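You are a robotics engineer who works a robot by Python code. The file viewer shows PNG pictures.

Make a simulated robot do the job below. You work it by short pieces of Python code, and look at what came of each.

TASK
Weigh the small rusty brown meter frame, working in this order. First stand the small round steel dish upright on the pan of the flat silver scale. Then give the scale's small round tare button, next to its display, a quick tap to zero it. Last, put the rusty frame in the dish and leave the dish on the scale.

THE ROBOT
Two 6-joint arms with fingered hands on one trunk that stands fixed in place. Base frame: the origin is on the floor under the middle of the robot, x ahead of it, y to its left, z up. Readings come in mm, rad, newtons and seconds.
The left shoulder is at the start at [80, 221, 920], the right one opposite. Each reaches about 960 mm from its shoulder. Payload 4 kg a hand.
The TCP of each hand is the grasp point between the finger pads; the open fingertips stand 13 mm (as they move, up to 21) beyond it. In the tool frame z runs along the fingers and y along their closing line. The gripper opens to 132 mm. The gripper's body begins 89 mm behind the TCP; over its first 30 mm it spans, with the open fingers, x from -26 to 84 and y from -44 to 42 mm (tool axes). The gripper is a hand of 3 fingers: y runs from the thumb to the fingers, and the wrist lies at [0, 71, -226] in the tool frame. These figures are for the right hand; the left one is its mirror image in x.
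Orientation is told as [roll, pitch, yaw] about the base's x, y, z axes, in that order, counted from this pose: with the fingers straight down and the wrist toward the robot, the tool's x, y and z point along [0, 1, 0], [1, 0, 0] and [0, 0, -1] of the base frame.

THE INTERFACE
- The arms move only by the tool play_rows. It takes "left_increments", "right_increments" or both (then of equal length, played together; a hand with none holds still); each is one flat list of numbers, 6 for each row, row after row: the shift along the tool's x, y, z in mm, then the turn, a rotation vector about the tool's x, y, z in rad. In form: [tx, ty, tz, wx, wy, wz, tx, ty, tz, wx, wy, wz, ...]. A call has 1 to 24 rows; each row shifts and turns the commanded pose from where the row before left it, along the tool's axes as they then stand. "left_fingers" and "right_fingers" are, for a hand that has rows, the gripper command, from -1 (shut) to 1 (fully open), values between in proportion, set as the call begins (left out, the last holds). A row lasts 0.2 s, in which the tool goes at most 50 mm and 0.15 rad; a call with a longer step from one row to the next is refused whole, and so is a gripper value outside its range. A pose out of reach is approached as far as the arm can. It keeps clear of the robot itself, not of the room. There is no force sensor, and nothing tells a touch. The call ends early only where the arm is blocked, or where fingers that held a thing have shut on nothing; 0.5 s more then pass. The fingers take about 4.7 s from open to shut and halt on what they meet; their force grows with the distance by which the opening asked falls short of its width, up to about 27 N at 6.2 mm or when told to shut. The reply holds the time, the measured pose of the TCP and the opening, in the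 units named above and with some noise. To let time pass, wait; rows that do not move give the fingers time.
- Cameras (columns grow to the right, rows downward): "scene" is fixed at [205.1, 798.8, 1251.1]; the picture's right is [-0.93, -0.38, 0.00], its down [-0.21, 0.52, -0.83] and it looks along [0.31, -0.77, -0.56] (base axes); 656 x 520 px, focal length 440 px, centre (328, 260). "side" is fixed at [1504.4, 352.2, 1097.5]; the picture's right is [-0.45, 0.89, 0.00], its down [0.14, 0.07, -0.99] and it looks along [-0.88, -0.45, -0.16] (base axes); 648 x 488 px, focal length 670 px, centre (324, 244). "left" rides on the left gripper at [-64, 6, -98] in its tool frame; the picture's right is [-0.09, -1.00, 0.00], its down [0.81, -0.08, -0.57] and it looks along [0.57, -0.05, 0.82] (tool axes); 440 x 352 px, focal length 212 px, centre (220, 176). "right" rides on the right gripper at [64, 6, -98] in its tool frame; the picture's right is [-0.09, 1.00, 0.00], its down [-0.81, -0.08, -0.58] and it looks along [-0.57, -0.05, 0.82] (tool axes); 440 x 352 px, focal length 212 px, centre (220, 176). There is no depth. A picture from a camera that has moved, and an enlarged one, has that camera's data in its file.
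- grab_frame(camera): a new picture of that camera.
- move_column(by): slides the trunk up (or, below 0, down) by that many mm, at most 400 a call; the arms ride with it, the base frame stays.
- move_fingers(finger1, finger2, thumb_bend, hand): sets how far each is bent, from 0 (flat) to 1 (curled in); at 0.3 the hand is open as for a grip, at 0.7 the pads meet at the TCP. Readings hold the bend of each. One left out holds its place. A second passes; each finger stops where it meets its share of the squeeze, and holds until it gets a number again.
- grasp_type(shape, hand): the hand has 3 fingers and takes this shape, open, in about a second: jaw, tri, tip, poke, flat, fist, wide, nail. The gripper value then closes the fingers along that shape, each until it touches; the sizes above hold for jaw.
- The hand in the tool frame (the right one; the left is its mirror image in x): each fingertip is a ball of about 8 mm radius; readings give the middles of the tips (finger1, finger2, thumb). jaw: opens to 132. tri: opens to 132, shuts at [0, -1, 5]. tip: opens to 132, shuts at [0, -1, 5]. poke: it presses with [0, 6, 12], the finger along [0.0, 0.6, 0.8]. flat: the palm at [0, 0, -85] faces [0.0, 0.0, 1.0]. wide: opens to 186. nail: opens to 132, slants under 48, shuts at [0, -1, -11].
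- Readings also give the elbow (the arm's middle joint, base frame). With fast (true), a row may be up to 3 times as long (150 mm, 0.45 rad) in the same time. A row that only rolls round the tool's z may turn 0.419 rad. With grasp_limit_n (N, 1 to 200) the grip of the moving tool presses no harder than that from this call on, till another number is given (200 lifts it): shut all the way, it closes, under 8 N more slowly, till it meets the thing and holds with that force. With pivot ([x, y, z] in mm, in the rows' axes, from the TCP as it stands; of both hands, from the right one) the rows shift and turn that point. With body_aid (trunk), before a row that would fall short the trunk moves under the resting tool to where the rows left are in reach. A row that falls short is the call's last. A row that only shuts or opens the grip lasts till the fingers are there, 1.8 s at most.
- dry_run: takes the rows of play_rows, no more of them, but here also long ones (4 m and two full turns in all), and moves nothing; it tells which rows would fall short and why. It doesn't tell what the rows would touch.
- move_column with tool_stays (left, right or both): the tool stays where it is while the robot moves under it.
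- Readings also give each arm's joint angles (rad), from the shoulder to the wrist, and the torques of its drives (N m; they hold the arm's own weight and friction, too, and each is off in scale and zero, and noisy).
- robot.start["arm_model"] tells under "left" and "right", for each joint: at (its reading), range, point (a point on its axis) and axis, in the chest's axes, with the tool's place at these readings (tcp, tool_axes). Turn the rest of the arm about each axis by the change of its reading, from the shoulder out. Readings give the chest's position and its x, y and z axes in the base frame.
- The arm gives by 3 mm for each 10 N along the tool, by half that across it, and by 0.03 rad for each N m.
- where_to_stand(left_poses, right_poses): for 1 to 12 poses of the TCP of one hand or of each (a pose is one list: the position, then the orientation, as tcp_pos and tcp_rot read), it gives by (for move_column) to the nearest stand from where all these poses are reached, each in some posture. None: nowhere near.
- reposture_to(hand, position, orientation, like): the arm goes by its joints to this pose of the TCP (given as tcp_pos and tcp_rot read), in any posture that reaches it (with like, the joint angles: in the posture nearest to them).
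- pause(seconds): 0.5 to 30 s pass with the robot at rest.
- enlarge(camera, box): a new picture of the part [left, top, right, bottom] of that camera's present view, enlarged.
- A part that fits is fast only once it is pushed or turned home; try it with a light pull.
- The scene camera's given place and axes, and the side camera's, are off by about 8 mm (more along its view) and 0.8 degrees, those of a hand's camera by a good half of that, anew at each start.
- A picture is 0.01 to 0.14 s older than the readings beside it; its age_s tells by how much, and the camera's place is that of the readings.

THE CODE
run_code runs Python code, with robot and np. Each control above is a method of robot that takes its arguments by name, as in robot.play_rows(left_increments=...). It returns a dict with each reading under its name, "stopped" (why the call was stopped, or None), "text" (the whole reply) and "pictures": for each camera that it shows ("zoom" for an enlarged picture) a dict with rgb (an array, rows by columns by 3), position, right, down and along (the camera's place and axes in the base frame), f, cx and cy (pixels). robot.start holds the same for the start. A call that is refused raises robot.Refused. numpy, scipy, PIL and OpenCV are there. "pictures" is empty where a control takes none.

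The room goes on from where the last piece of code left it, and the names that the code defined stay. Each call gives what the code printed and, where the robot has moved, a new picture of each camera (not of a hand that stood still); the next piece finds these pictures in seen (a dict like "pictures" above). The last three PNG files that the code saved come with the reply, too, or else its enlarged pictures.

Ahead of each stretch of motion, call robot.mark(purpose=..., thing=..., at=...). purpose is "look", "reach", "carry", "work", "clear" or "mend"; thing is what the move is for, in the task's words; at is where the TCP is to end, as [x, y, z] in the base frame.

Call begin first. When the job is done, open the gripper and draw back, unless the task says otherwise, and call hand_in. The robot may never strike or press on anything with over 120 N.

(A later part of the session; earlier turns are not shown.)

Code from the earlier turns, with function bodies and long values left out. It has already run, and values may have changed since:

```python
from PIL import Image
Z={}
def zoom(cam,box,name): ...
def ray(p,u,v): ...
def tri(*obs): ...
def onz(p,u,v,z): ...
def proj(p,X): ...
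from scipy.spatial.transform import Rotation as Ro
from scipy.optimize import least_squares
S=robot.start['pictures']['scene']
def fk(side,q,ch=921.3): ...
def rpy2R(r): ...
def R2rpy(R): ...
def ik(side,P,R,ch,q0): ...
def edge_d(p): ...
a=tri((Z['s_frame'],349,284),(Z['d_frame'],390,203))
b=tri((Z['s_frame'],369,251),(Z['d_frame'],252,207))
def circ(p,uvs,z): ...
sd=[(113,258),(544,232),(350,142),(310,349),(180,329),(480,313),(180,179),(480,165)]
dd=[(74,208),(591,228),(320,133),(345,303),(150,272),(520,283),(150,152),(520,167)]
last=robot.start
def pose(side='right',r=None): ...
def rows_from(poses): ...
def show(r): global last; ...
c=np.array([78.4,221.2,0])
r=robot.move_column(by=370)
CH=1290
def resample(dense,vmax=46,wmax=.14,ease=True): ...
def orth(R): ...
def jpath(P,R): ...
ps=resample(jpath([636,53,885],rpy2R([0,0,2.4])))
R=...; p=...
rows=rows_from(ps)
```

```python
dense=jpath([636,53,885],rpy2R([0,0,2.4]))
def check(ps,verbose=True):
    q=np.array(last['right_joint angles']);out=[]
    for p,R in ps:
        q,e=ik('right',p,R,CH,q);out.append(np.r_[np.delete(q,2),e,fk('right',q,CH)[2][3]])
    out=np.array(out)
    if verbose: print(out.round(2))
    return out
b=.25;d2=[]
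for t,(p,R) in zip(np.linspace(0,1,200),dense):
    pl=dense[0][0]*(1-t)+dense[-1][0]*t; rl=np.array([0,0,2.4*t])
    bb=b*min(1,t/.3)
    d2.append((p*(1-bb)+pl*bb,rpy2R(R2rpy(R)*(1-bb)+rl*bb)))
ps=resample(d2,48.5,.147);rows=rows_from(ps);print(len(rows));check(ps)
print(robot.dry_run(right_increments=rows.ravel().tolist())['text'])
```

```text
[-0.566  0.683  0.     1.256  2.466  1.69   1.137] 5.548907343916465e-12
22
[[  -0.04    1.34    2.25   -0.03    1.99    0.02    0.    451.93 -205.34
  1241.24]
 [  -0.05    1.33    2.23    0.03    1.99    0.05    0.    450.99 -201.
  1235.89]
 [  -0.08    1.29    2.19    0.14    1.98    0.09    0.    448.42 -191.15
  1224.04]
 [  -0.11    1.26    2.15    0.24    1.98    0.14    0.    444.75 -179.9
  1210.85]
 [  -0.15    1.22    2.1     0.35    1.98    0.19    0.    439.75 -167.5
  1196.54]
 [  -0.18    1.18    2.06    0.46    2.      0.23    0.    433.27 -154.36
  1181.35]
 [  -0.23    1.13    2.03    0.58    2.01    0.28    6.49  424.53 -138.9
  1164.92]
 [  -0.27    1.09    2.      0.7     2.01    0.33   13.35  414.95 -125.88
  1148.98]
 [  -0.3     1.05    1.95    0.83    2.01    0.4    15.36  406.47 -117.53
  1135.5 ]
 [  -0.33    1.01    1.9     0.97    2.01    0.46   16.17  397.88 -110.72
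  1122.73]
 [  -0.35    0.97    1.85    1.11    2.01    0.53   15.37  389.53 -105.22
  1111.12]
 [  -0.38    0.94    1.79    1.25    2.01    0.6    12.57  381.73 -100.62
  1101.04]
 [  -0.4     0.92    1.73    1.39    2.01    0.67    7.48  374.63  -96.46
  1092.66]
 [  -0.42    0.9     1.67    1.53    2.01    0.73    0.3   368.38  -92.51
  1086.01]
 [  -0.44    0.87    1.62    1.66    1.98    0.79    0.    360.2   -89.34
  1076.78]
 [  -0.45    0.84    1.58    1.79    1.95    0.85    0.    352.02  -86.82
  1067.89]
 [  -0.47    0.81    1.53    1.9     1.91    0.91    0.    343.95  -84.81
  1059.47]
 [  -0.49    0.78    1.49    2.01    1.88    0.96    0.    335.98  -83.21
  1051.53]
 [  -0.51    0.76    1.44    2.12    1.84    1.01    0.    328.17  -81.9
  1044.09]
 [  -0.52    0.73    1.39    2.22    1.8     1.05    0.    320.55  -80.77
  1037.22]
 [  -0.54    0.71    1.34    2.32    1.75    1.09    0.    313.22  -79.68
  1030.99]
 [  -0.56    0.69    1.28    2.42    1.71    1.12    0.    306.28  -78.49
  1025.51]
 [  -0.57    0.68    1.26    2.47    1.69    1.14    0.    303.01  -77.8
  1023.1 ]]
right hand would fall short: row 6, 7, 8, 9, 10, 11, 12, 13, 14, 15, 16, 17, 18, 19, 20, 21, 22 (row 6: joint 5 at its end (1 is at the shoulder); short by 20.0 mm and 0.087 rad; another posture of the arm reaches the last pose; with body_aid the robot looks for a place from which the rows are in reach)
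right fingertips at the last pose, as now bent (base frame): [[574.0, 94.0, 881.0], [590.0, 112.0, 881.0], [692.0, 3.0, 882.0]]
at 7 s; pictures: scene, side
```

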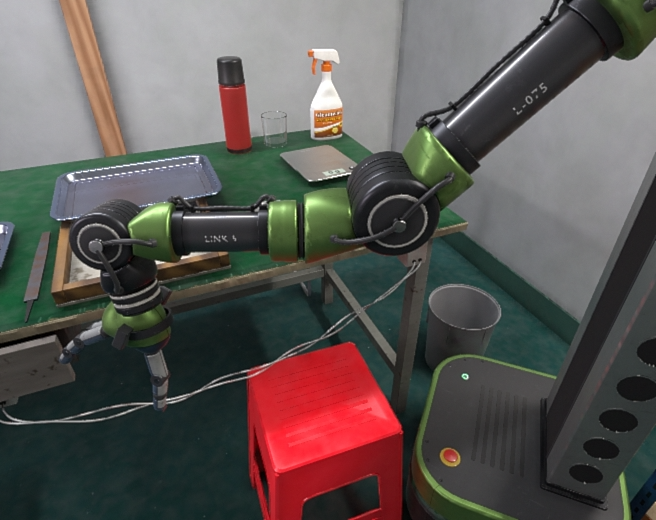

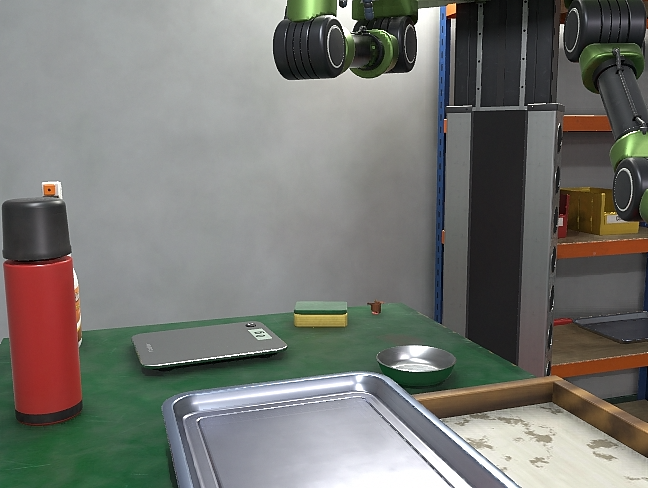

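```python
def jpath(P,R,lead=np.zeros(7)):
    p0,Ra=pose();q0=np.array(last['right_joint angles']);q1,e=ik('right',np.array(P,float),R,CH,[0,.6,0,1.3,2.4,1.5,1.2])
    pf,Rf,_=fk('right',q0,CH);dense=[]
    dr=Ro.from_matrix(Ra@orth(Rf).T).as_rotvec()
    for t in np.linspace(0,1,200):
        p,Rr,_=fk('right',q0+(t+np.array(lead)*t*(1-t))*(q1-q0),CH);dense.append((p+(1-t)*(p0-pf),Ro.from_rotvec((1-t)*dr).as_matrix()@orth(Rr)))
    return dense
ps=resample(jpath([636,53,885],rpy2R([0,0,2.4]),[.9,.6,0,0,.2,.3,.2]),47,.143);rows=rows_from(ps);print(len(rows))
for p,R in ps: print(p.round(),R2rpy(R).round(2))
print(robot.dry_run(right_increments=rows.ravel().tolist())['text'])
```

```text
25
[ 266. -210. 1340.] [-0.  0.  0.]
[ 268. -217. 1341.] [-0.04  0.04  0.04]
[ 274. -231. 1343.] [-0.11  0.12  0.13]
[ 284. -245. 1345.] [-0.17  0.2   0.21]
[ 298. -257. 1348.] [-0.23  0.27  0.3 ]
[ 316. -268. 1350.] [-0.27  0.35  0.39]
[ 339. -276. 1352.] [-0.32  0.42  0.49]
[ 365. -282. 1351.] [-0.35  0.49  0.59]
[ 395. -283. 1349.] [-0.37  0.55  0.7 ]
[ 427. -281. 1343.] [-0.38  0.61  0.82]
[ 462. -275. 1334.] [-0.37  0.66  0.95]
[ 497. -264. 1321.] [-0.35  0.7   1.09]
[ 533. -248. 1303.] [-0.31  0.73  1.25]
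[ 566. -228. 1280.] [-0.27  0.74  1.41]
[ 596. -206. 1254.] [-0.22  0.74  1.56]
[ 621. -182. 1225.] [-0.17  0.72  1.71]
[ 641. -156. 1194.] [-0.12  0.68  1.84]
[ 657. -130. 1161.] [-0.09  0.63  1.96]
[ 668. -104. 1126.] [-0.06  0.58  2.06]
[ 675.  -78. 1090.] [-0.04  0.51  2.15]
[ 678.  -52. 1053.] [-0.02  0.43  2.22]
[ 676.  -27. 1015.] [-0.01  0.35  2.28]
[669.  -2. 977.] [-0.    0.26  2.33]
[659.  21. 940.] [-0.    0.16  2.37]
[645.  43. 903.] [-0.    0.06  2.39]
[636.  53. 885.] [-0.   0.   2.4]
Traceback (most recent call last):
  File "code10", line 10, in <module>
    print(robot.dry_run(right_increments=rows.ravel().tolist())['text'])
          ~~~~~~~~~~~~~^^^^^^^^^^^^^^^^^^^^^^^^^^^^^^^^^^^^^^^^
Refused: increments must be a list of 6 to 144 entries
at 7 s; pictures: none, as the robot has not moved
```

```python
ps=resample(jpath([636,53,885],rpy2R([0,0,2.4]),[.9,.6,0,0,.2,.3,.2]),49.3,.148);rows=rows_from(ps);print(len(rows))
t=robot.dry_run(right_increments=rows.ravel().tolist())['text'];print(t)
if 'fall short' not in t:
    robot.mark(purpose='reach',thing='small round steel dish',at=[636,53,885])
    r=robot.play_rows(right_increments=rows.ravel().tolist());show(r);H1=r['pictures']['right']
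```

```text
24
every row is in reach
right fingertips at the last pose, as now bent (base frame): [[574.0, 95.0, 881.0], [590.0, 112.0, 881.0], [692.0, 3.0, 882.0]]
stopped None
time 13.4
right_tcp_pos [635.1, 53.9, 887.3]
right_tcp_rot [-0.003, -0.001, 2.396]
right_width 132.1
right_bend [0.3, 0.3, 0.3]
right_fingertips [[11.7, 73.6, 4.8], [-11.5, 73.9, 5.2], [0.3, -74.9, 4.1]]
right_joint angles [-0.571, 0.672, 0.0, 1.29, 2.463, 1.709, 1.134]
right_joint torques [-0.02, 19.53, 1.09, 10.23, -0.54, -0.01, -0.16]
right_elbow [299.9, -80.3, 1019.0]
chest position [3.5, 1.5, 1288.8]
Traceback (most recent call last):
  File "code11", line 5, in <module>
    r=robot.play_rows(right_increments=rows.ravel().tolist());show(r);H1=r['pictures']['right']
                                                                         ~~~~~~~~~~~~~^^^^^^^^^
KeyError: 'right'
at 13 s; pictures: scene, right, side
```

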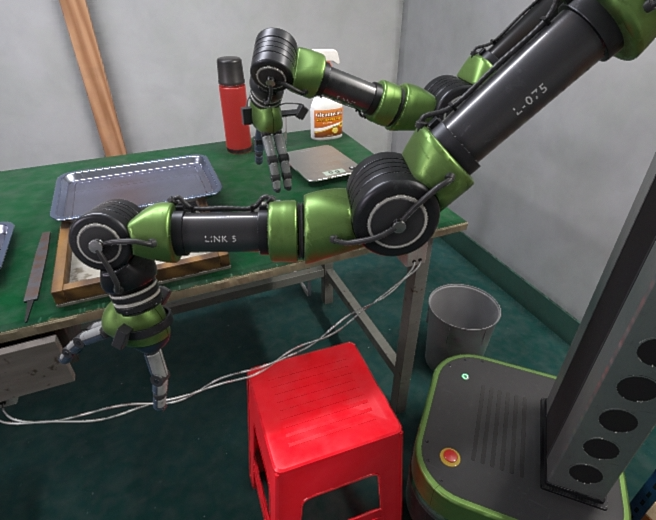

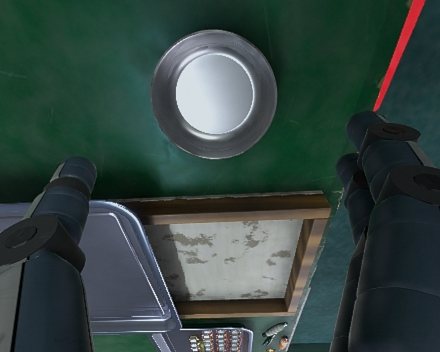

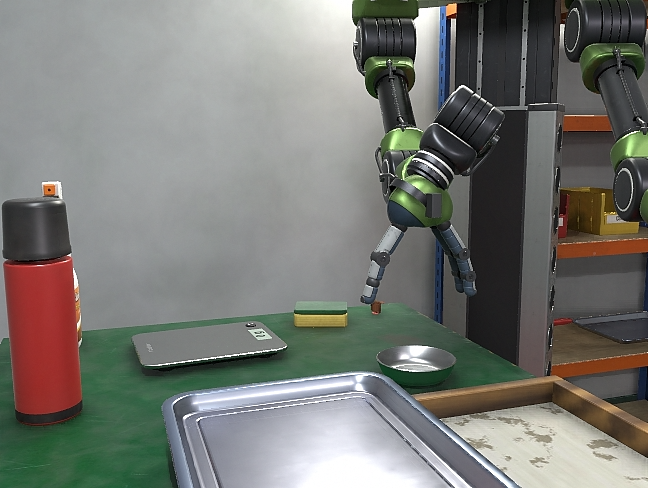

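```python
H1=seen['right'];L1=last
def tips(r=None):
    r=r or last;p,R=pose('right',r);return np.array([p+R@np.array(t) for t in r['right_fingertips']])
import cv2
def overlay(name,X):
    im=Z[name]['rgb'].copy()
    for x in X:
        u,v=proj(Z[name],x);cv2.drawMarker(im,(int(round(u)),int(round(v))),(255,0,0),cv2.MARKER_CROSS,10,1);print(name,np.round(x,1),round(u,1),round(v,1))
    Image.fromarray(im).save(name+'.png')
zoom('right',[125,22,305,166],'h_dish')
zoom('side',[350,235,486,337],'d_t1');overlay('d_t1',tips())
zoom('scene',[235,140,311,200],'s_t1');overlay('s_t1',tips())
```

```text
h_dish (352, 440, 3) {'position': array([587.8,  10.5, 983.2]), 'right': array([-0.668,  0.744,  0.   ]), 'down': array([0.607, 0.545, 0.578]), 'along': array([ 0.429,  0.386, -0.816]), 'f': 517.5, 'cx': 232.2, 'cy': 376.4, 'age_s': 0.054}
d_t1 (488, 648, 3) {'position': array([1504.4,  352.2, 1097.5]), 'right': array([-0.454,  0.891,  0.   ]), 'down': array([ 0.139,  0.071, -0.988]), 'along': array([-0.88 , -0.448, -0.156]), 'f': 3194.2, 'cx': -123.9, 'cy': 43.9, 'age_s': 0.043}
d_t1 [573.1  95.2 882.5] 514.8 256.9
d_t1 [588.6 112.5 882.2] 557.3 274.2
d_t1 [689.9   2.9 883.1] 81.5 303.5
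s_t1 (520, 656, 3) {'position': array([ 205.1,  798.8, 1251.1]), 'right': array([-0.927, -0.376,  0.   ]), 'down': array([-0.21 ,  0.518, -0.829]), 'along': array([ 0.312, -0.768, -0.559]), 'f': 3797.2, 'cx': 802.7, 'cy': 1036.8, 'age_s': 0.033}
s_t1 [573.1  95.2 882.5] 465.6 433.8
s_t1 [588.6 112.5 882.2] 369.5 454.5
s_t1 [689.9   2.9 883.1] 214.5 214.3
at 13 s; pictures: h_dish.png, d_t1.png, s_t1.png
```

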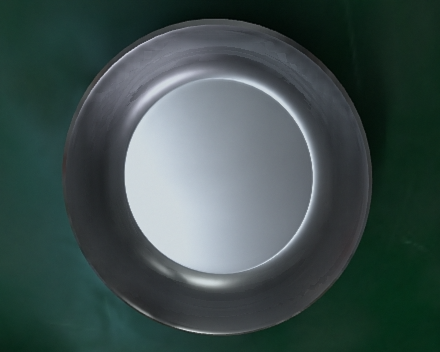

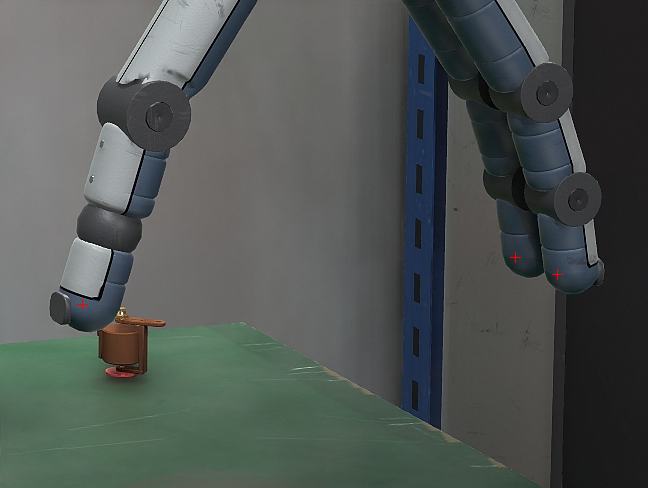

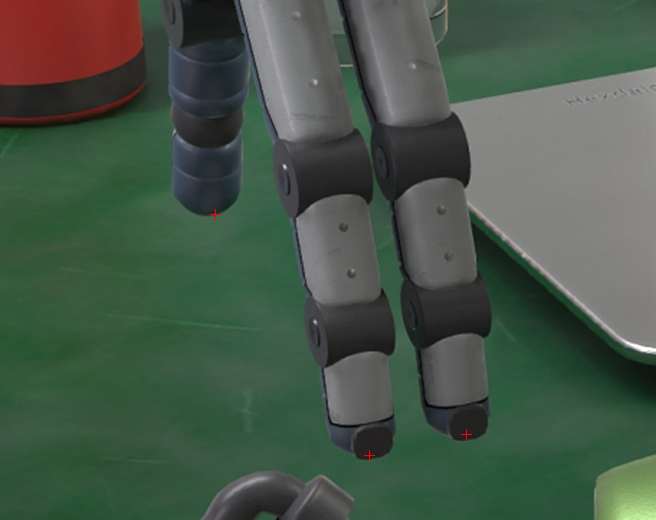

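```python
zoom('right',[40,140,128,210],'h_th');overlay('h_th',tips()[2:])
zoom('right',[315,100,425,188],'h_f');overlay('h_f',tips()[:2])
hd=[(63,176),(373,178),(217,18),(219,336),(108,66),(329,68),(108,287),(328,288)]
for z in [788,792,796]: print(z,circ(Z['h_dish'],hd,z))
```

```text
h_th (352, 440, 3) {'position': array([587.8,  10.5, 983.2]), 'right': array([-0.668,  0.744,  0.   ]), 'down': array([0.607, 0.545, 0.578]), 'along': array([ 0.429,  0.386, -0.816]), 'f': 1058.5, 'cx': 900.0, 'cy': 181.0, 'age_s': 0.054}
h_th [689.9   2.9 883.1] 261.4 181.4
h_f (352, 440, 3) {'position': array([587.8,  10.5, 983.2]), 'right': array([-0.668,  0.744,  0.   ]), 'down': array([0.607, 0.545, 0.578]), 'along': array([ 0.429,  0.386, -0.816]), 'f': 846.8, 'cx': -380.0, 'cy': 304.0, 'age_s': 0.054}
h_f [573.1  95.2 882.5] 187.9 141.2
h_f [588.6 112.5 882.2] 141.7 288.5
788 (array([635.2,  46.2,  57. ]), np.float64(0.6))
792 (array([634.3,  45.5,  55.8]), np.float64(0.6))
796 (array([633.3,  44.7,  54.6]), np.float64(0.6))
at 13 s; pictures: h_th.png, h_f.png
```

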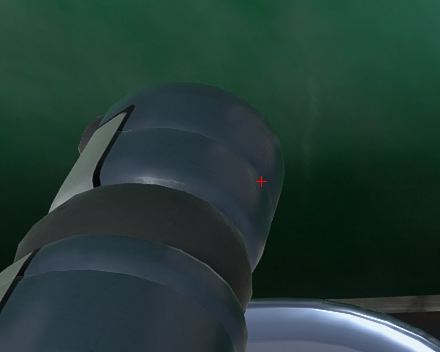

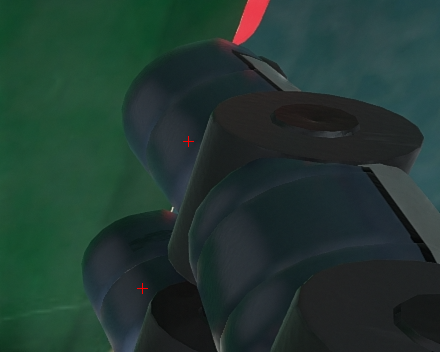

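```python
def corr(p,x):
    B=np.array([p['right'],p['down'],p['along']]).T
    B2=B@Ro.from_rotvec(x[3:6]).as_matrix()
    q=dict(p);q['position']=np.array(p['position'])+B@x[:3];q['right'],q['down'],q['along']=B2.T
    return q
def camof(n): return {'s':0,'d':1,'h':2,'r':2}[n[0]]
t1=tips(L1)
KN=[('d_t1',t1[0],526,252),('d_t1',t1[1],571,267),('d_t1',t1[2],92,303),('s_t1',t1[0],456,408),('s_t1',t1[1],361,427),('s_t1',t1[2],206,183)]
SIL=[('h_th',t1[2],8.7,[(188,83),(240,98),(270,128),(284,165),(130,97)]),('h_f',t1[0],7.9,[(122,108),(135,75),(170,49),(220,39)]),('h_f',t1[1],7.9,[(82,258),(95,232),(130,213),(160,209)])]
PT=dict(button=[('s_scale',489,275),('d_scale',470,160.5)],
 ftop=[('s_frame2',344,154),('d_frame2',319,139)],fbase=[('s_frame2',322,316),('d_frame2',316,353)],
 fh1=[('s_frame2',322,225),('d_frame2',441,184)],fh2=[('s_frame2',358,160),('d_frame2',199,193),('r0',130,34)],
 d1=[('s_scale',312,304),('d_scale',498,217)],d2=[('s_scale',335,324),('d_scale',549,210)],d3=[('s_scale',454,299),('d_scale',510,176)],d4=[('s_scale',428,280),('d_scale',461,181)])
CI=dict(dish=[('s_dish',sd),('d_dish',dd),('h_dish',hd)])
CI0=dict(dish=[636,50,792,55.5])
def bundle():
    global CX,PX,CC
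    names=list(PT);cn=list(CI)
    x0=np.r_[np.zeros(18),np.concatenate([tri(*[(Z[n],u,v) for n,u,v in PT[k]])[0] for k in names]),np.concatenate([CI0[k] for k in cn])]
    sig=np.r_[6,6,12,.01,.01,.01,6,6,12,.01,.01,.01,3.5,3.5,7,.006,.006,.006]
    def f(x):
        res=[x[:18]/sig];cache={}
        def P(n):
            if n not in cache: cache[n]=corr(Z[n],x[6*camof(n):6*camof(n)+6])
            return cache[n]
        def off(n,X,u,v):
            o,d=ray(P(n),u,v);w=X-o;return w-d*(w@d)
        for n,X,u,v in KN: res.append(off(n,X,u,v)/.8)
        for n,X,rad,uv in SIL: res.append([(np.linalg.norm(off(n,X,u,v))-rad)/.5 for u,v in uv])
        for i,k in enumerate(names):
            for n,u,v in PT[k]: res.append(off(n,x[18+3*i:21+3*i],u,v)/(.5 if camof(n)<2 else 1.))
        for i,k in enumerate(cn):
            c=x[18+3*len(names)+4*i:][:4]
            for n,uv in CI[k]:
                for u,v in uv:
                    o,d=ray(P(n),u,v);X=o+d*(c[2]-o[2])/d[2];e=X[:2]-c[:2];rr=np.linalg.norm(e);tg=np.array([-e[1],e[0],0])/rr
                    nn=np.cross(tg,d);nn/=np.linalg.norm(nn)
                    res.append([(rr-c[3])*abs(nn[:2]@e/rr)/.7])
        return np.concatenate(res)
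    s=least_squares(f,x0,x_scale=np.r_[sig,np.ones(len(x0)-18)*3]);x=s.x
    sdv=np.sqrt(np.diag(np.linalg.inv(s.jac.T@s.jac)))
    CX=x[:18].reshape(3,6);PX={k:x[18+3*i:21+3*i] for i,k in enumerate(names)};CC={k:x[18+3*len(names)+4*i:][:4] for i,k in enumerate(cn)}
    print(CX,'rms',np.sqrt((s.fun**2).mean()),np.abs(s.fun).max())
    for i,k in enumerate(names): print(k,PX[k].round(1),sdv[18+3*i:21+3*i].round(1))
    print(CC,sdv[-4:])
def C(n): return corr(Z[n],CX[camof(n)])
bundle()
zs=np.mean([PX[k][2] for k in ['d1','d2','d3','d4']])
for uv in [(52,191),(355,137),(572,292),(228,364)]: print(onz(C('s_scale'),*uv,zs).round())
for uv in [(82,311),(35,199),(500,148),(612,245)]: print(onz(C('d_scale'),*uv,zs).round())
for z in [760,763,766,769]:
    print(z,'floor',circ(C('h_dish'),[(124,176),(313,176),(218,78),(219,273)],z),
      [round(np.linalg.norm(onz(C(n),u,v,z)[:2]-CC['dish'][:2]),1) for n,u,v in [('s_dish',340,251),('d_dish',320,256),('s_dish',330,419),('d_dish',340,415)]])
```

```text
[[ 1.051 -3.27  -8.047 -0.013  0.002  0.   ]
 [ 0.023 -0.95  12.523 -0.002 -0.001  0.007]
 [ 3.644  2.189  6.931 -0.002 -0.001  0.003]] rms 0.36824780622728803 1.286642534121354
button [ 564.3 -269.5  781.4] [1.2 1.4 1.5]
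ftop [ 339.1 -132.9  789.4] [1.1 1.2 1.5]
fbase [ 339.  -133.1  762.9] [1.1 1.2 1.5]
fh1 [ 338.6 -117.5  785.4] [1.1 1.2 1.4]
fh2 [ 339.3 -148.4  781.1] [1.  1.1 1.5]
d1 [ 628.5 -213.   779.3] [1.1 1.2 1.2]
d2 [ 610.9 -197.4  779.4] [1.  1.2 1.2]
d3 [ 571.5 -242.7  779.1] [1.1 1.3 1.4]
d4 [ 589.6 -257.9  779.5] [1.2 1.4 1.4]
{'dish': array([635.716,  51.562, 791.378,  54.918])} [0.476 0.43  0.515 0.245]
[ 800. -291.  779.]
[ 689. -417.  779.]
[ 524. -270.  779.]
[ 638. -141.  779.]
[ 804. -293.  779.]
[ 697. -417.  779.]
[ 533. -272.  779.]
[ 641. -148.  779.]
760 floor (array([637.4,  52.7,  38.6]), np.float64(0.1)) [np.float64(53.0), np.float64(62.2), np.float64(35.4), np.float64(36.7)]
763 floor (array([636.8,  52.2,  38. ]), np.float64(0.1)) [np.float64(47.4), np.float64(53.6), np.float64(40.4), np.float64(44.4)]
766 floor (array([636.1,  51.7,  37.5]), np.float64(0.0)) [np.float64(41.9), np.float64(45.0), np.float64(45.4), np.float64(52.2)]
769 floor (array([635.5,  51.2,  37. ]), np.float64(0.0)) [np.float64(36.4), np.float64(36.3), np.float64(50.4), np.float64(59.9)]
at 13 s; pictures: none, as the robot has not moved
```

```python
from scipy.spatial.transform import Slerp
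CMD=ps[-1]
def line(a,b,n=40):
    return [(a[0]+t*(b[0]-a[0]),a[1]@Ro.from_rotvec(t*Ro.from_matrix(a[1].T@b[1]).as_rotvec()).as_matrix()) for t in np.linspace(0,1,n)]
def play(ps,**kw):
    global CMD
    r=robot.play_rows(right_increments=rows_from(ps).ravel().tolist(),**kw);CMD=ps[-1];show(r);print('aim',CMD[0],R2rpy(CMD[1]));return r
Rg=rpy2R([0,0,2.4])
robot.mark(purpose='reach',thing='small round steel dish',at=[636,52,788])
r=play([pose()]+[(np.array([635.9,51.5,z]),Rg) for z in [867,835,810,795,788]])
```

```text
stopped None
time 14.9
right_tcp_pos [637.3, 52.4, 786.2]
right_tcp_rot [-0.002, 0.001, 2.404]
right_width 132.1
right_bend [0.3, 0.3, 0.3]
right_fingertips [[11.7, 73.6, 4.8], [-11.5, 73.9, 5.2], [0.3, -74.9, 4.1]]
right_joint angles [-0.565, 0.625, 0.0, 1.075, 2.471, 1.497, 1.285]
right_joint torques [-0.33, 19.01, 1.25, 10.21, -0.63, -0.08, -0.15]
right_elbow [289.6, -88.4, 1011.1]
chest position [3.5, 1.5, 1288.8]
aim [635.9  51.5 788. ] [0.  0.  2.4]
at 15 s; pictures: scene, right, side
```

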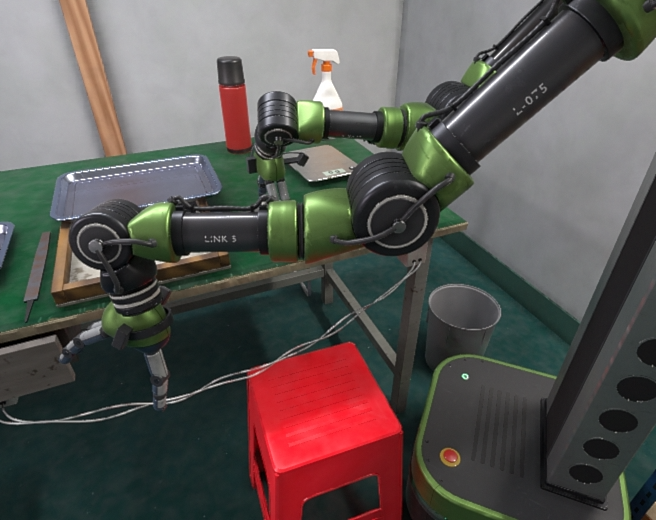

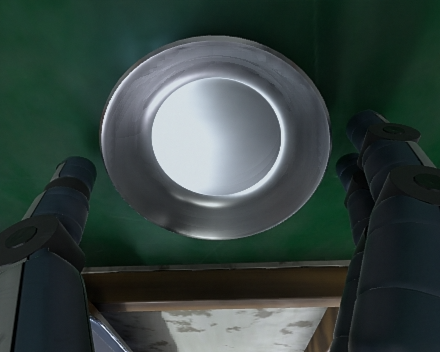

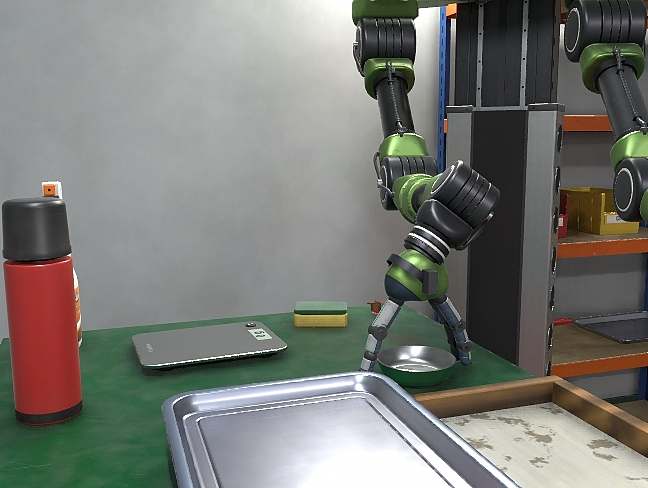

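```python
Z['h2']=seen['right'];L2=last
zoom('right',[70,18,360,250],'h_dish2')
zoom('side',[350,305,486,407],'d_t2')
print(circ(C('h2'),[(100,143),(331,143),(215,35),(217,239)],791.4),circ(C('h2'),[(152,138),(281,138),(217,77),(217,195)],768.7), tips())
```

```text
h_dish2 (352, 440, 3) {'position': array([591.8,   7.4, 882.7]), 'right': array([-0.675,  0.738,  0.   ]), 'down': array([0.603, 0.551, 0.577]), 'along': array([ 0.425,  0.39 , -0.817]), 'f': 321.2, 'cx': 227.6, 'cy': 239.7, 'age_s': 0.037}
d_t2 (488, 648, 3) {'position': array([1504.4,  352.2, 1097.5]), 'right': array([-0.454,  0.891,  0.   ]), 'down': array([ 0.139,  0.071, -0.988]), 'along': array([-0.88 , -0.448, -0.156]), 'f': 3194.2, 'cx': -123.9, 'cy': -289.6, 'age_s': 0.026}
(array([636.8,  50.7,  54.1]), np.float64(0.1)) (array([636.8,  50.8,  36.7]), np.float64(0.1)) [[574.971  93.241 781.303]
 [590.352 110.614 780.949]
 [692.539   1.81  782.174]]
at 15 s; pictures: h_dish2.png, d_t2.png
```

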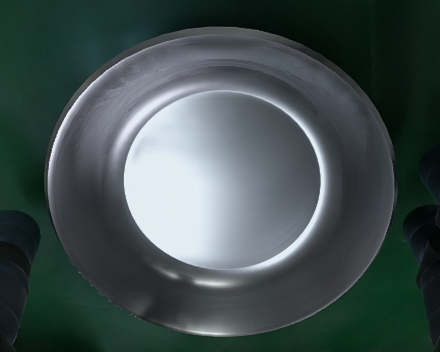

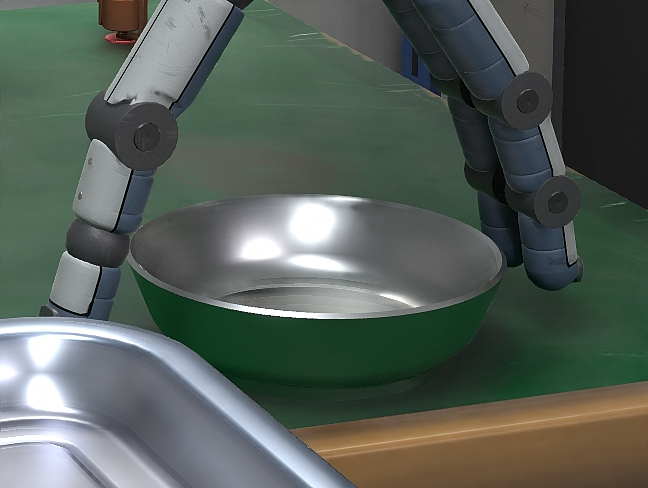

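```python
robot.mark(purpose='reach',thing='small round steel dish',at=[637,52,786])
r=robot.play_rows(right_increments=[0]*6,right_fingers=-1,grasp_limit_n=10);show(r)
zoom('side',[350,305,486,407],'d_t3')
```

```text
stopped None
time 16.8
right_tcp_pos [637.7, 52.1, 786.2]
right_tcp_rot [-0.001, -0.002, 2.405]
right_width 103.3
right_bend [0.39, 0.4, 0.39]
right_fingertips [[12.3, 58.3, 6.2], [-12.4, 58.2, 5.8], [-0.6, -59.6, 5.3]]
right_joint angles [-0.565, 0.625, 0.0, 1.075, 2.471, 1.497, 1.285]
right_joint torques [-0.25, 19.41, 1.24, 10.67, -0.59, -0.03, -0.16]
right_elbow [289.6, -88.4, 1011.1]
chest position [3.5, 1.5, 1288.8]
d_t3 (488, 648, 3) {'position': array([1504.4,  352.2, 1097.5]), 'right': array([-0.454,  0.891,  0.   ]), 'down': array([ 0.139,  0.071, -0.988]), 'along': array([-0.88 , -0.448, -0.156]), 'f': 3194.2, 'cx': -123.9, 'cy': -289.6, 'age_s': 0.043}
at 17 s; pictures: scene, right, side, d_t3.png
```

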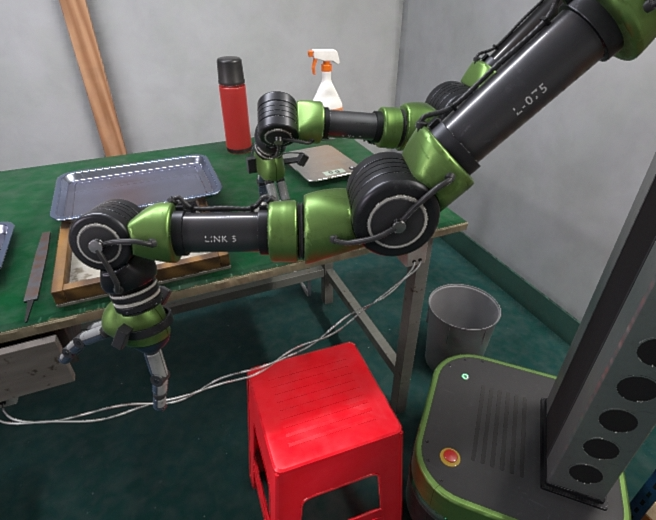

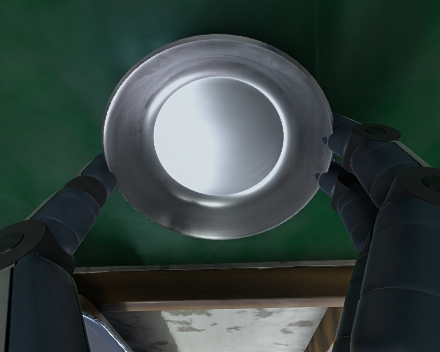

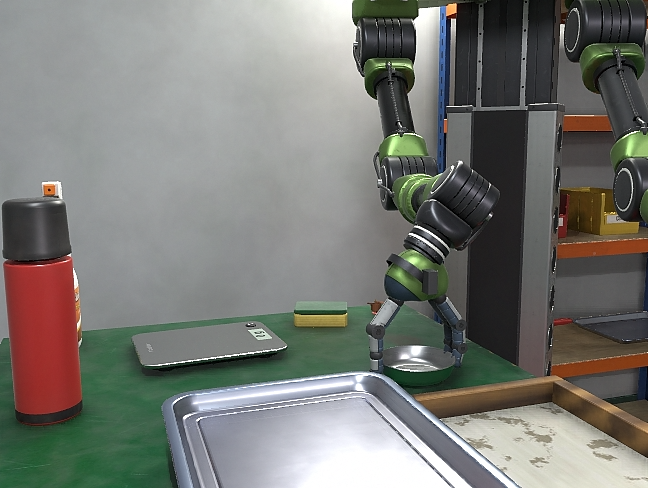

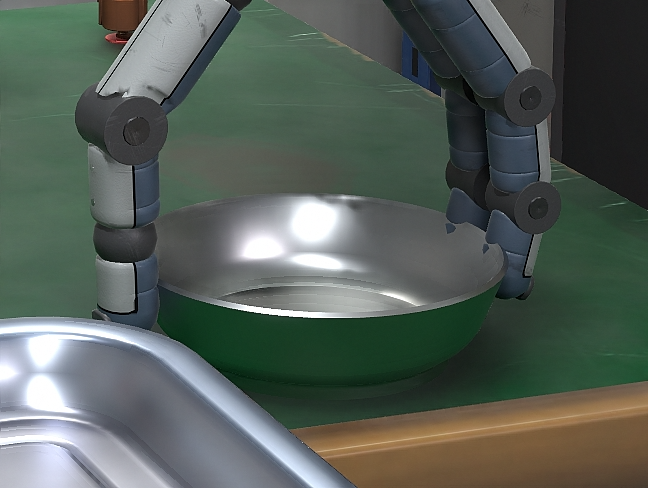

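```python
def bez(pts,Ra,Rb,n=120):
    from math import comb
    pts=np.array(pts,float);k=len(pts)-1;w=Ro.from_matrix(Ra.T@Rb).as_rotvec()
    return [(sum(comb(k,i)*t**i*(1-t)**(k-i)*pts[i] for i in range(k+1)),Ra@Ro.from_rotvec((3*t*t-2*t**3)*w).as_matrix()) for t in np.linspace(0,1,n)]
def smooth(dense,n):
    d=rows_from(dense);s=np.r_[0,np.cumsum(np.linalg.norm(d[:,:3],axis=1))]
    t=np.linspace(0,1,n+1);t=(.85*(3*t*t-2*t**3)+.15*t)*s[-1];out=[]
    for x in t:
        i=min(np.searchsorted(s,x,side='right')-1,len(dense)-2);f=(x-s[i])/max(s[i+1]-s[i],1e-9)
        (p0,Ra),(p1,Rb)=dense[i],dense[i+1]
        out.append((p0+f*(p1-p0),Ra@Ro.from_rotvec(f*Ro.from_matrix(Ra.T@Rb).as_rotvec()).as_matrix()))
    return out
p0=np.array([637.3,51.8,786.1]);Ra=rpy2R([0,0,2.404])
p1=np.array([676,-290,817.])
ps=smooth(bez([p0,p0+[0,0,75],p0+[0,-20,95],p1+[0,20,55],p1+[0,0,35],p1],Ra,Rg),15)
print(np.linalg.norm(rows_from(ps)[:,:3],axis=1).round(),[p.round().tolist() for p,_ in ps])
t=robot.dry_run(right_increments=rows_from(ps).ravel().tolist())['text'];print(t)
if 'fall short' not in t:
    robot.mark(purpose='carry',thing='small round steel dish',at=[676,-290,804])
    r=play(ps)
    zoom('side',[120,265,300,400],'d_c1');zoom('scene',[270,105,380,193],'s_c1')
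```

```text
[ 8. 16. 23. 28. 33. 36. 38. 39. 38. 36. 33. 29. 23. 16.  8.] [[637.0, 52.0, 786.0], [637.0, 52.0, 795.0], [637.0, 50.0, 811.0], [638.0, 40.0, 832.0], [641.0, 17.0, 848.0], [644.0, -15.0, 857.0], [649.0, -50.0, 863.0], [653.0, -88.0, 865.0], [657.0, -126.0, 866.0], [662.0, -164.0, 864.0], [666.0, -200.0, 861.0], [670.0, -232.0, 856.0], [673.0, -260.0, 849.0], [675.0, -280.0, 839.0], [676.0, -289.0, 825.0], [676.0, -290.0, 817.0]]
every row is in reach
right fingertips at the last pose, as now bent (base frame): [[626.0, -261.0, 812.0], [642.0, -243.0, 812.0], [720.0, -331.0, 813.0]]
stopped None
time 21.0
right_tcp_pos [676.5, -292.2, 818.3]
right_tcp_rot [0.002, 0.003, 2.404]
right_width 103.1
right_bend [0.39, 0.4, 0.39]
right_fingertips [[12.3, 58.3, 6.2], [-12.4, 58.2, 5.8], [-0.6, -59.6, 5.3]]
right_joint angles [0.042, 0.473, 0.0, 1.419, 2.702, 1.337, 0.675]
right_joint torques [-0.47, 16.94, 1.0, 11.33, -0.49, -0.25, -0.12]
right_elbow [284.2, -229.3, 971.8]
chest position [3.7, 1.7, 1289.0]
aim [ 676. -290.  817.] [0.  0.  2.4]
d_c1 (488, 648, 3) {'position': array([1504.4,  352.2, 1097.5]), 'right': array([-0.454,  0.891,  0.   ]), 'down': array([ 0.139,  0.071, -0.988]), 'along': array([-0.88 , -0.448, -0.156]), 'f': 2413.4, 'cx': 734.4, 'cy': -74.6, 'age_s': 0.026}
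s_c1 (520, 656, 3) {'position': array([ 205.1,  798.8, 1251.1]), 'right': array([-0.927, -0.376,  0.   ]), 'down': array([-0.21 ,  0.518, -0.829]), 'along': array([ 0.312, -0.768, -0.559]), 'f': 2599.5, 'cx': 345.7, 'cy': 915.9, 'age_s': 0.049}
at 21 s; pictures: scene, right, side, d_c1.png, s_c1.png
```

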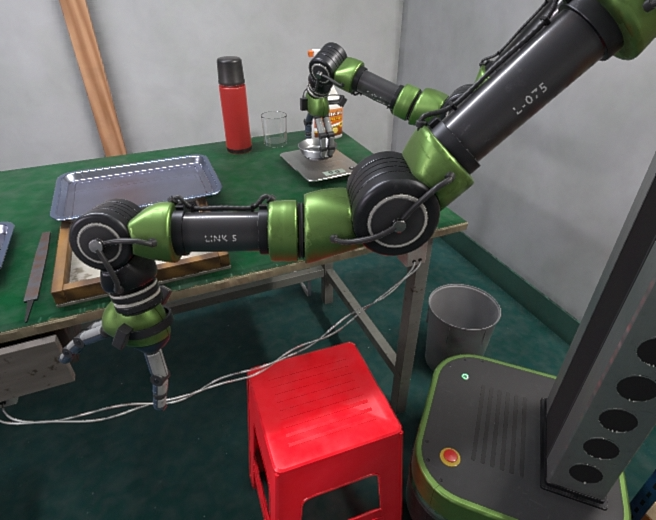

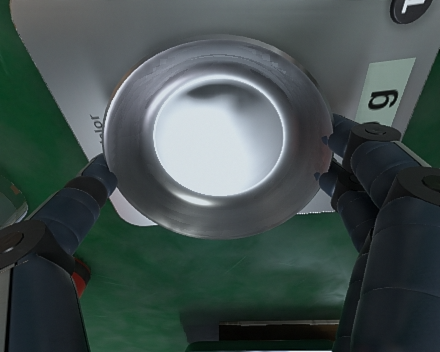

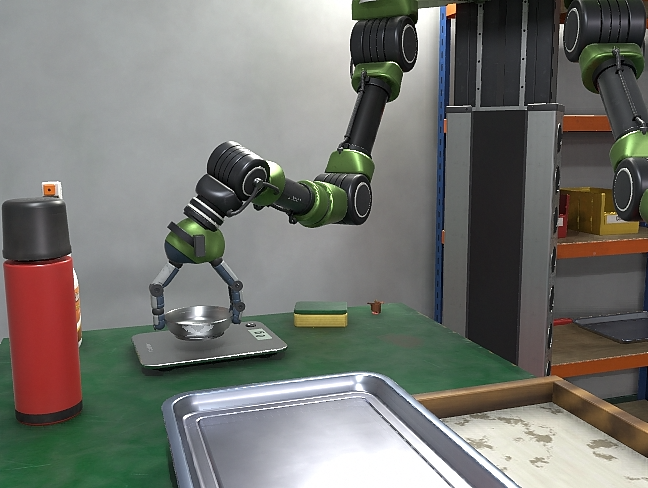

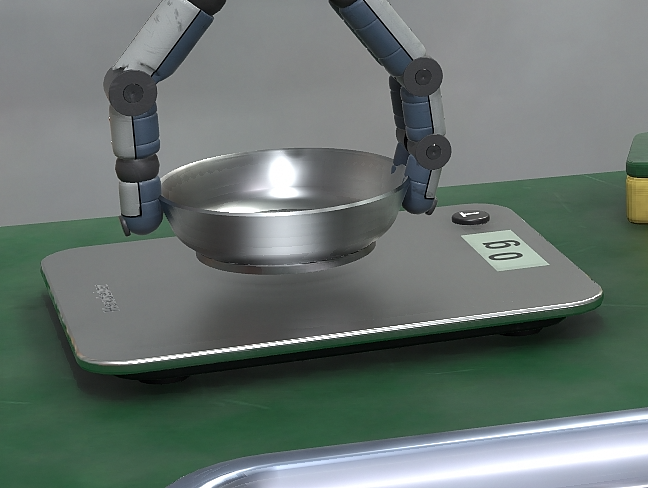

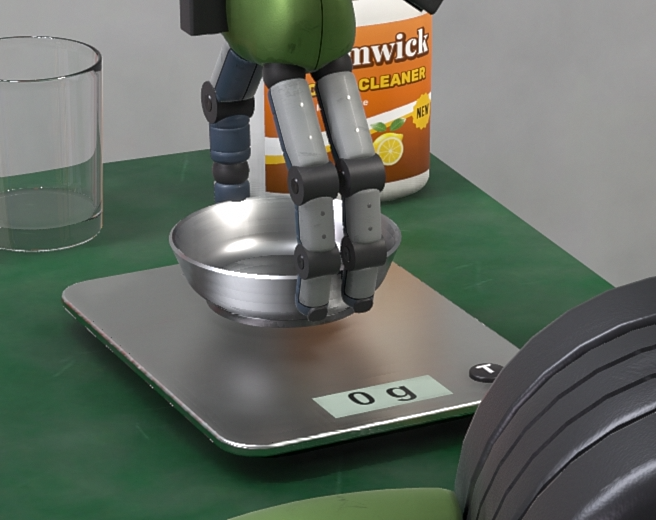

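```python
Z['h3']=seen['right'];L3=last;t3=tips()
zoom('right',[300,0,440,112],'h_btn')
for n in ['d_c1','s_c1']: print(n,[proj(C(n),x).round() for x in t3])
for k in ['button','d3','d4']: print(k,proj(C('h_btn'),PX[k]))
def fitrim(obs,c0):
    def f(x):
        nrm=np.array([x[3],x[4],1]);res=[]
        for n,uv in obs:
            for u,v in uv:
                o,d=ray(C(n),u,v);X=o+d*((x[:3]-o)@nrm)/(d@nrm);e=X-x[:3];rr=np.linalg.norm(e);nn=np.cross(np.cross(nrm,e),d);nn/=np.linalg.norm(nn)
                res.append((rr-54.8)*abs(nn@e/rr))
        return res
    s=least_squares(f,np.r_[c0,0,0]);return s.x,np.abs(s.fun).max()
print(fitrim([('d_c1',[(290,148),(280,214),(161,185),(200,162),(200,208),(360,204),(370,153)]),('s_c1',[(169,240),(402,232),(270,279),(200,268),(205,206),(275,197)]),('h3',[(217,40),(218,239),(104,143),(333,143)])],[676,-292,823]))
```

```text
h_btn (352, 440, 3) {'position': array([ 629.2, -335.4,  915.5]), 'right': array([-0.675,  0.738, -0.006]), 'down': array([0.603, 0.556, 0.573]), 'along': array([ 0.426,  0.383, -0.82 ]), 'f': 665.4, 'cx': -251.4, 'cy': 553.1, 'age_s': 0.037}
d_c1 [array([408., 184.]), array([420., 197.]), array([143., 216.])]
s_c1 [array([360., 293.]), array([311., 301.]), array([231., 214.])]
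button [341.681   9.37 ]
d3 [350.015 183.767]
d4 [208.361 204.962]
(array([ 674.05 , -290.296,  822.659,   -0.005,    0.007]), np.float64(0.7823780520606328))
at 21 s; pictures: h_btn.png
```

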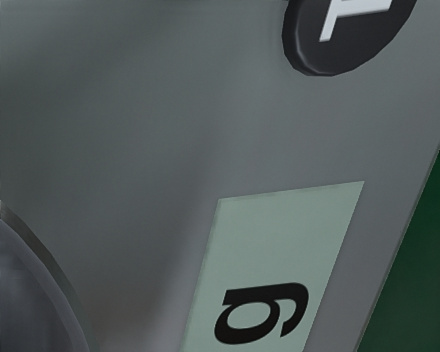

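```python
KN+= [('d_c1',t3[1],419,196),('d_c1',t3[2],141,214),('s_c1',t3[0],358,294),('s_c1',t3[1],311,303)]
PT['d3'].append(('h_btn',364,181));PT['d4'].append(('h_btn',219,199))
bundle()
robot.mark(purpose='carry',thing='small round steel dish',at=[676,-291,803])
r=play([CMD]+[(np.array([676,-290,z]),Rg) for z in [810,805,802.5]])
zoom('side',[120,265,300,400],'d_c2');zoom('scene',[270,105,380,193],'s_c2')
```

```text
[[ 0.317 -3.672 -9.404 -0.013  0.003 -0.   ]
 [-0.642  1.187 13.743  0.    -0.     0.006]
 [ 3.857  2.195  7.067 -0.002 -0.003  0.003]] rms 0.4029770020625782 1.331809441950042
button [ 563.7 -269.2  781.6] [0.6 0.7 0.6]
ftop [ 338.6 -132.7  789.9] [1.  1.  1.1]
fbase [ 338.4 -132.9  763.4] [1.  1.  1.1]
fh1 [ 338.  -117.3  785.9] [1.  1.  1.1]
fh2 [ 338.7 -148.2  781.6] [0.8 0.9 1.1]
d1 [ 628.  -212.7  779.5] [0.6 0.7 0.5]
d2 [ 610.4 -197.1  779.6] [0.6 0.7 0.5]
d3 [ 570.9 -242.3  779.5] [0.6 0.6 0.6]
d4 [ 589.  -257.6  779.7] [0.6 0.6 0.6]
{'dish': array([635.715,  51.538, 791.42 ,  54.902])} [0.423 0.392 0.425 0.225]
stopped None
time 21.8
right_tcp_pos [677.0, -291.7, 803.8]
right_tcp_rot [0.002, 0.003, 2.404]
right_width 102.5
right_bend [0.39, 0.4, 0.39]
right_fingertips [[12.3, 58.3, 6.2], [-12.4, 58.2, 5.8], [-0.2, -57.4, 4.1]]
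right_joint angles [0.04, 0.466, 0.0, 1.389, 2.698, 1.306, 0.691]
right_joint torques [-0.43, 16.67, 0.75, 9.55, -0.42, -0.26, -0.1]
right_elbow [283.5, -228.3, 970.3]
chest position [3.7, 1.8, 1289.1]
aim [ 676.  -290.   802.5] [0.  0.  2.4]
d_c2 (488, 648, 3) {'position': array([1504.4,  352.2, 1097.5]), 'right': array([-0.454,  0.891,  0.   ]), 'down': array([ 0.139,  0.071, -0.988]), 'along': array([-0.88 , -0.448, -0.156]), 'f': 2413.4, 'cx': 734.4, 'cy': -74.6, 'age_s': 0.026}
s_c2 (520, 656, 3) {'position': array([ 205.1,  798.8, 1251.1]), 'right': array([-0.927, -0.376,  0.   ]), 'down': array([-0.21 ,  0.518, -0.829]), 'along': array([ 0.312, -0.768, -0.559]), 'f': 2599.5, 'cx': 345.7, 'cy': 915.9, 'age_s': 0.049}
at 22 s; pictures: scene, right, side, d_c2.png, s_c2.png
```

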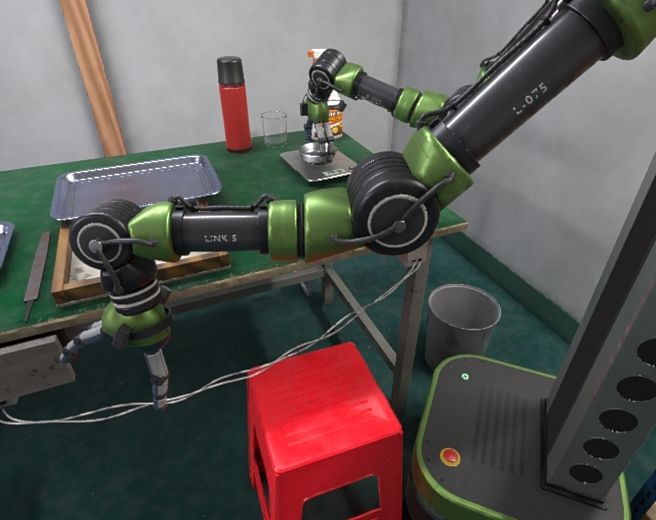

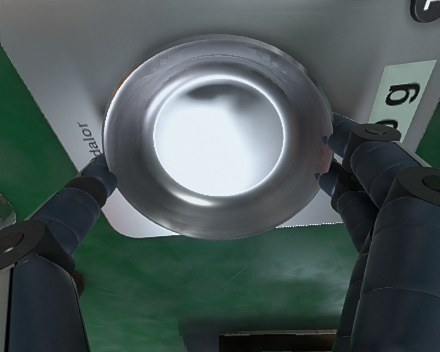

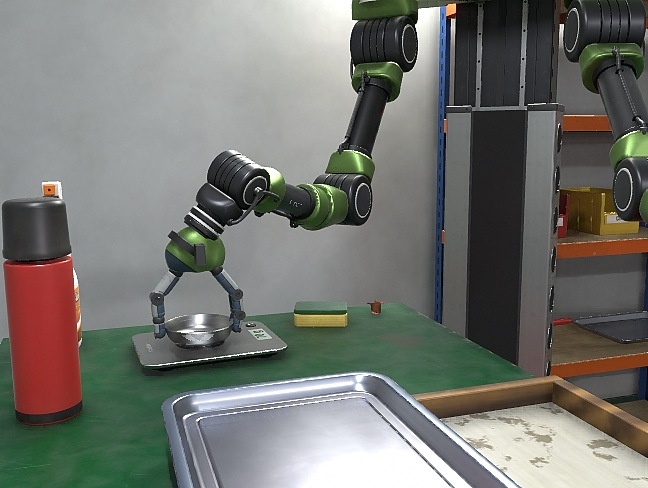

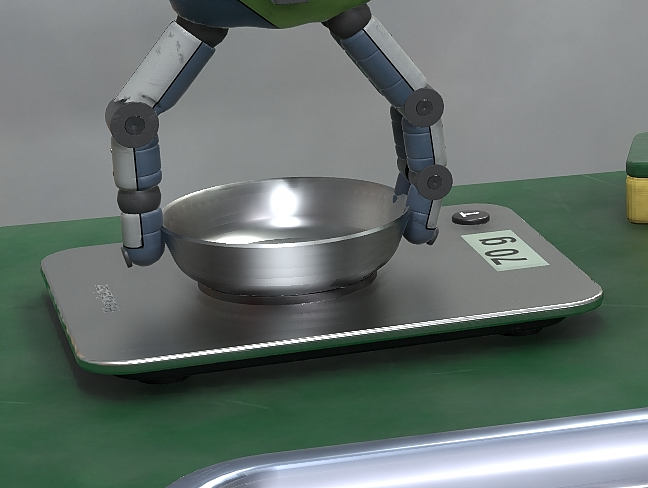

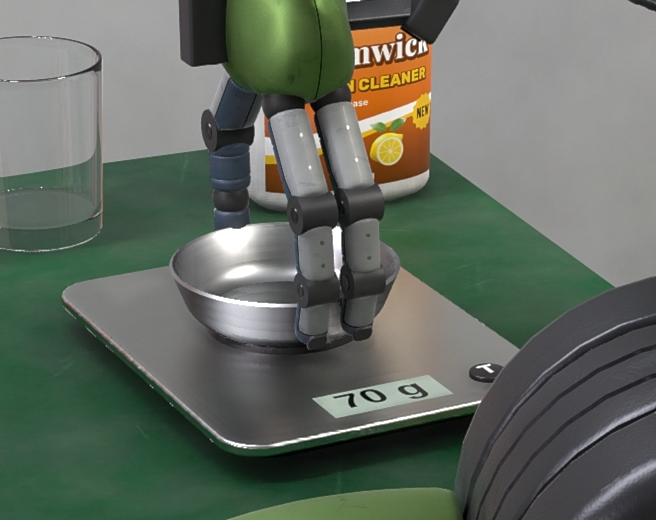

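```python
robot.mark(purpose='clear',thing='small round steel dish',at=[676,-291,804])
r=robot.play_rows(right_increments=[0]*6,right_fingers=1);show(r)
assert r['right_width']>125
p0=CMD[0];p1=np.array([567.5,-272,848.])
ps=smooth(bez([p0,p0+[0,0,45],p0+[0,0,60],p0+[-10,0,60],p1+[15,-3,12],p1],Rg,Rg),7)
print([p.round().tolist() for p,_ in ps])
robot.mark(purpose='reach',thing="scale's tare button",at=p1.tolist())
r=play(ps)
r=robot.grasp_type(shape='poke',hand='right');show(r)
zoom('side',[150,240,330,375],'d_p1');zoom('scene',[290,100,400,188],'s_p1')
```

```text
stopped None
time 23.0
right_tcp_pos [676.7, -291.5, 805.1]
right_tcp_rot [0.002, 0.003, 2.404]
right_width 132.0
right_bend [0.3, 0.3, 0.3]
right_fingertips [[11.5, 73.9, 5.5], [-12.7, 73.7, 4.7], [-0.5, -73.4, 4.3]]
right_joint angles [0.04, 0.466, 0.0, 1.388, 2.697, 1.304, 0.693]
right_joint torques [0.0, 16.68, 0.99, 10.3, -0.41, -0.25, -0.14]
right_elbow [283.5, -228.3, 970.3]
chest position [3.6, 1.8, 1289.0]
[[676.0, -290.0, 802.0], [676.0, -290.0, 813.0], [675.0, -290.0, 835.0], [658.0, -288.0, 857.0], [627.0, -283.0, 859.0], [599.0, -278.0, 856.0], [577.0, -274.0, 852.0], [568.0, -272.0, 848.0]]
stopped None
time 24.8
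right_tcp_pos [568.8, -273.7, 849.8]
right_tcp_rot [0.002, 0.004, 2.404]
right_width 132.0
right_bend [0.3, 0.3, 0.3]
right_fingertips [[11.5, 73.9, 5.5], [-12.1, 73.7, 5.9], [1.0, -74.9, 3.9]]
right_joint angles [0.009, 0.223, 0.0, 1.892, 2.697, 1.55, 0.606]
right_joint torques [0.08, 11.39, 1.26, 10.32, -0.31, -0.22, -0.17]
right_elbow [198.9, -223.3, 932.8]
chest position [4.2, 0.1, 1288.8]
aim [ 567.5 -272.   848. ] [0.  0.  2.4]
stopped None
time 26.4
right_tcp_pos [569.4, -272.2, 850.2]
right_tcp_rot [0.002, 0.003, 2.404]
right_width 0.3
right_bend [0.75, 0.74, 0.76]
right_fingertips [[11.5, 13.8, -21.6], [-12.5, 13.6, -20.4], [0.5, 25.1, -13.4]]
right_joint angles [0.009, 0.223, 0.0, 1.89, 2.697, 1.55, 0.606]
right_joint torques [0.05, 11.87, 1.23, 10.01, -0.42, -0.3, -0.16]
right_elbow [198.9, -223.3, 932.8]
chest position [4.3, 0.1, 1288.7]
d_p1 (488, 648, 3) {'position': array([1504.4,  352.2, 1097.5]), 'right': array([-0.454,  0.891,  0.   ]), 'down': array([ 0.139,  0.071, -0.988]), 'along': array([-0.88 , -0.448, -0.156]), 'f': 2413.4, 'cx': 626.4, 'cy': 15.4, 'age_s': 0.026}
s_p1 (520, 656, 3) {'position': array([ 205.1,  798.8, 1251.1]), 'right': array([-0.927, -0.376,  0.   ]), 'down': array([-0.21 ,  0.518, -0.829]), 'along': array([ 0.312, -0.768, -0.559]), 'f': 2599.5, 'cx': 227.5, 'cy': 945.5, 'age_s': 0.049}
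at 26 s; pictures: scene, right, side, d_p1.png, s_p1.png
```

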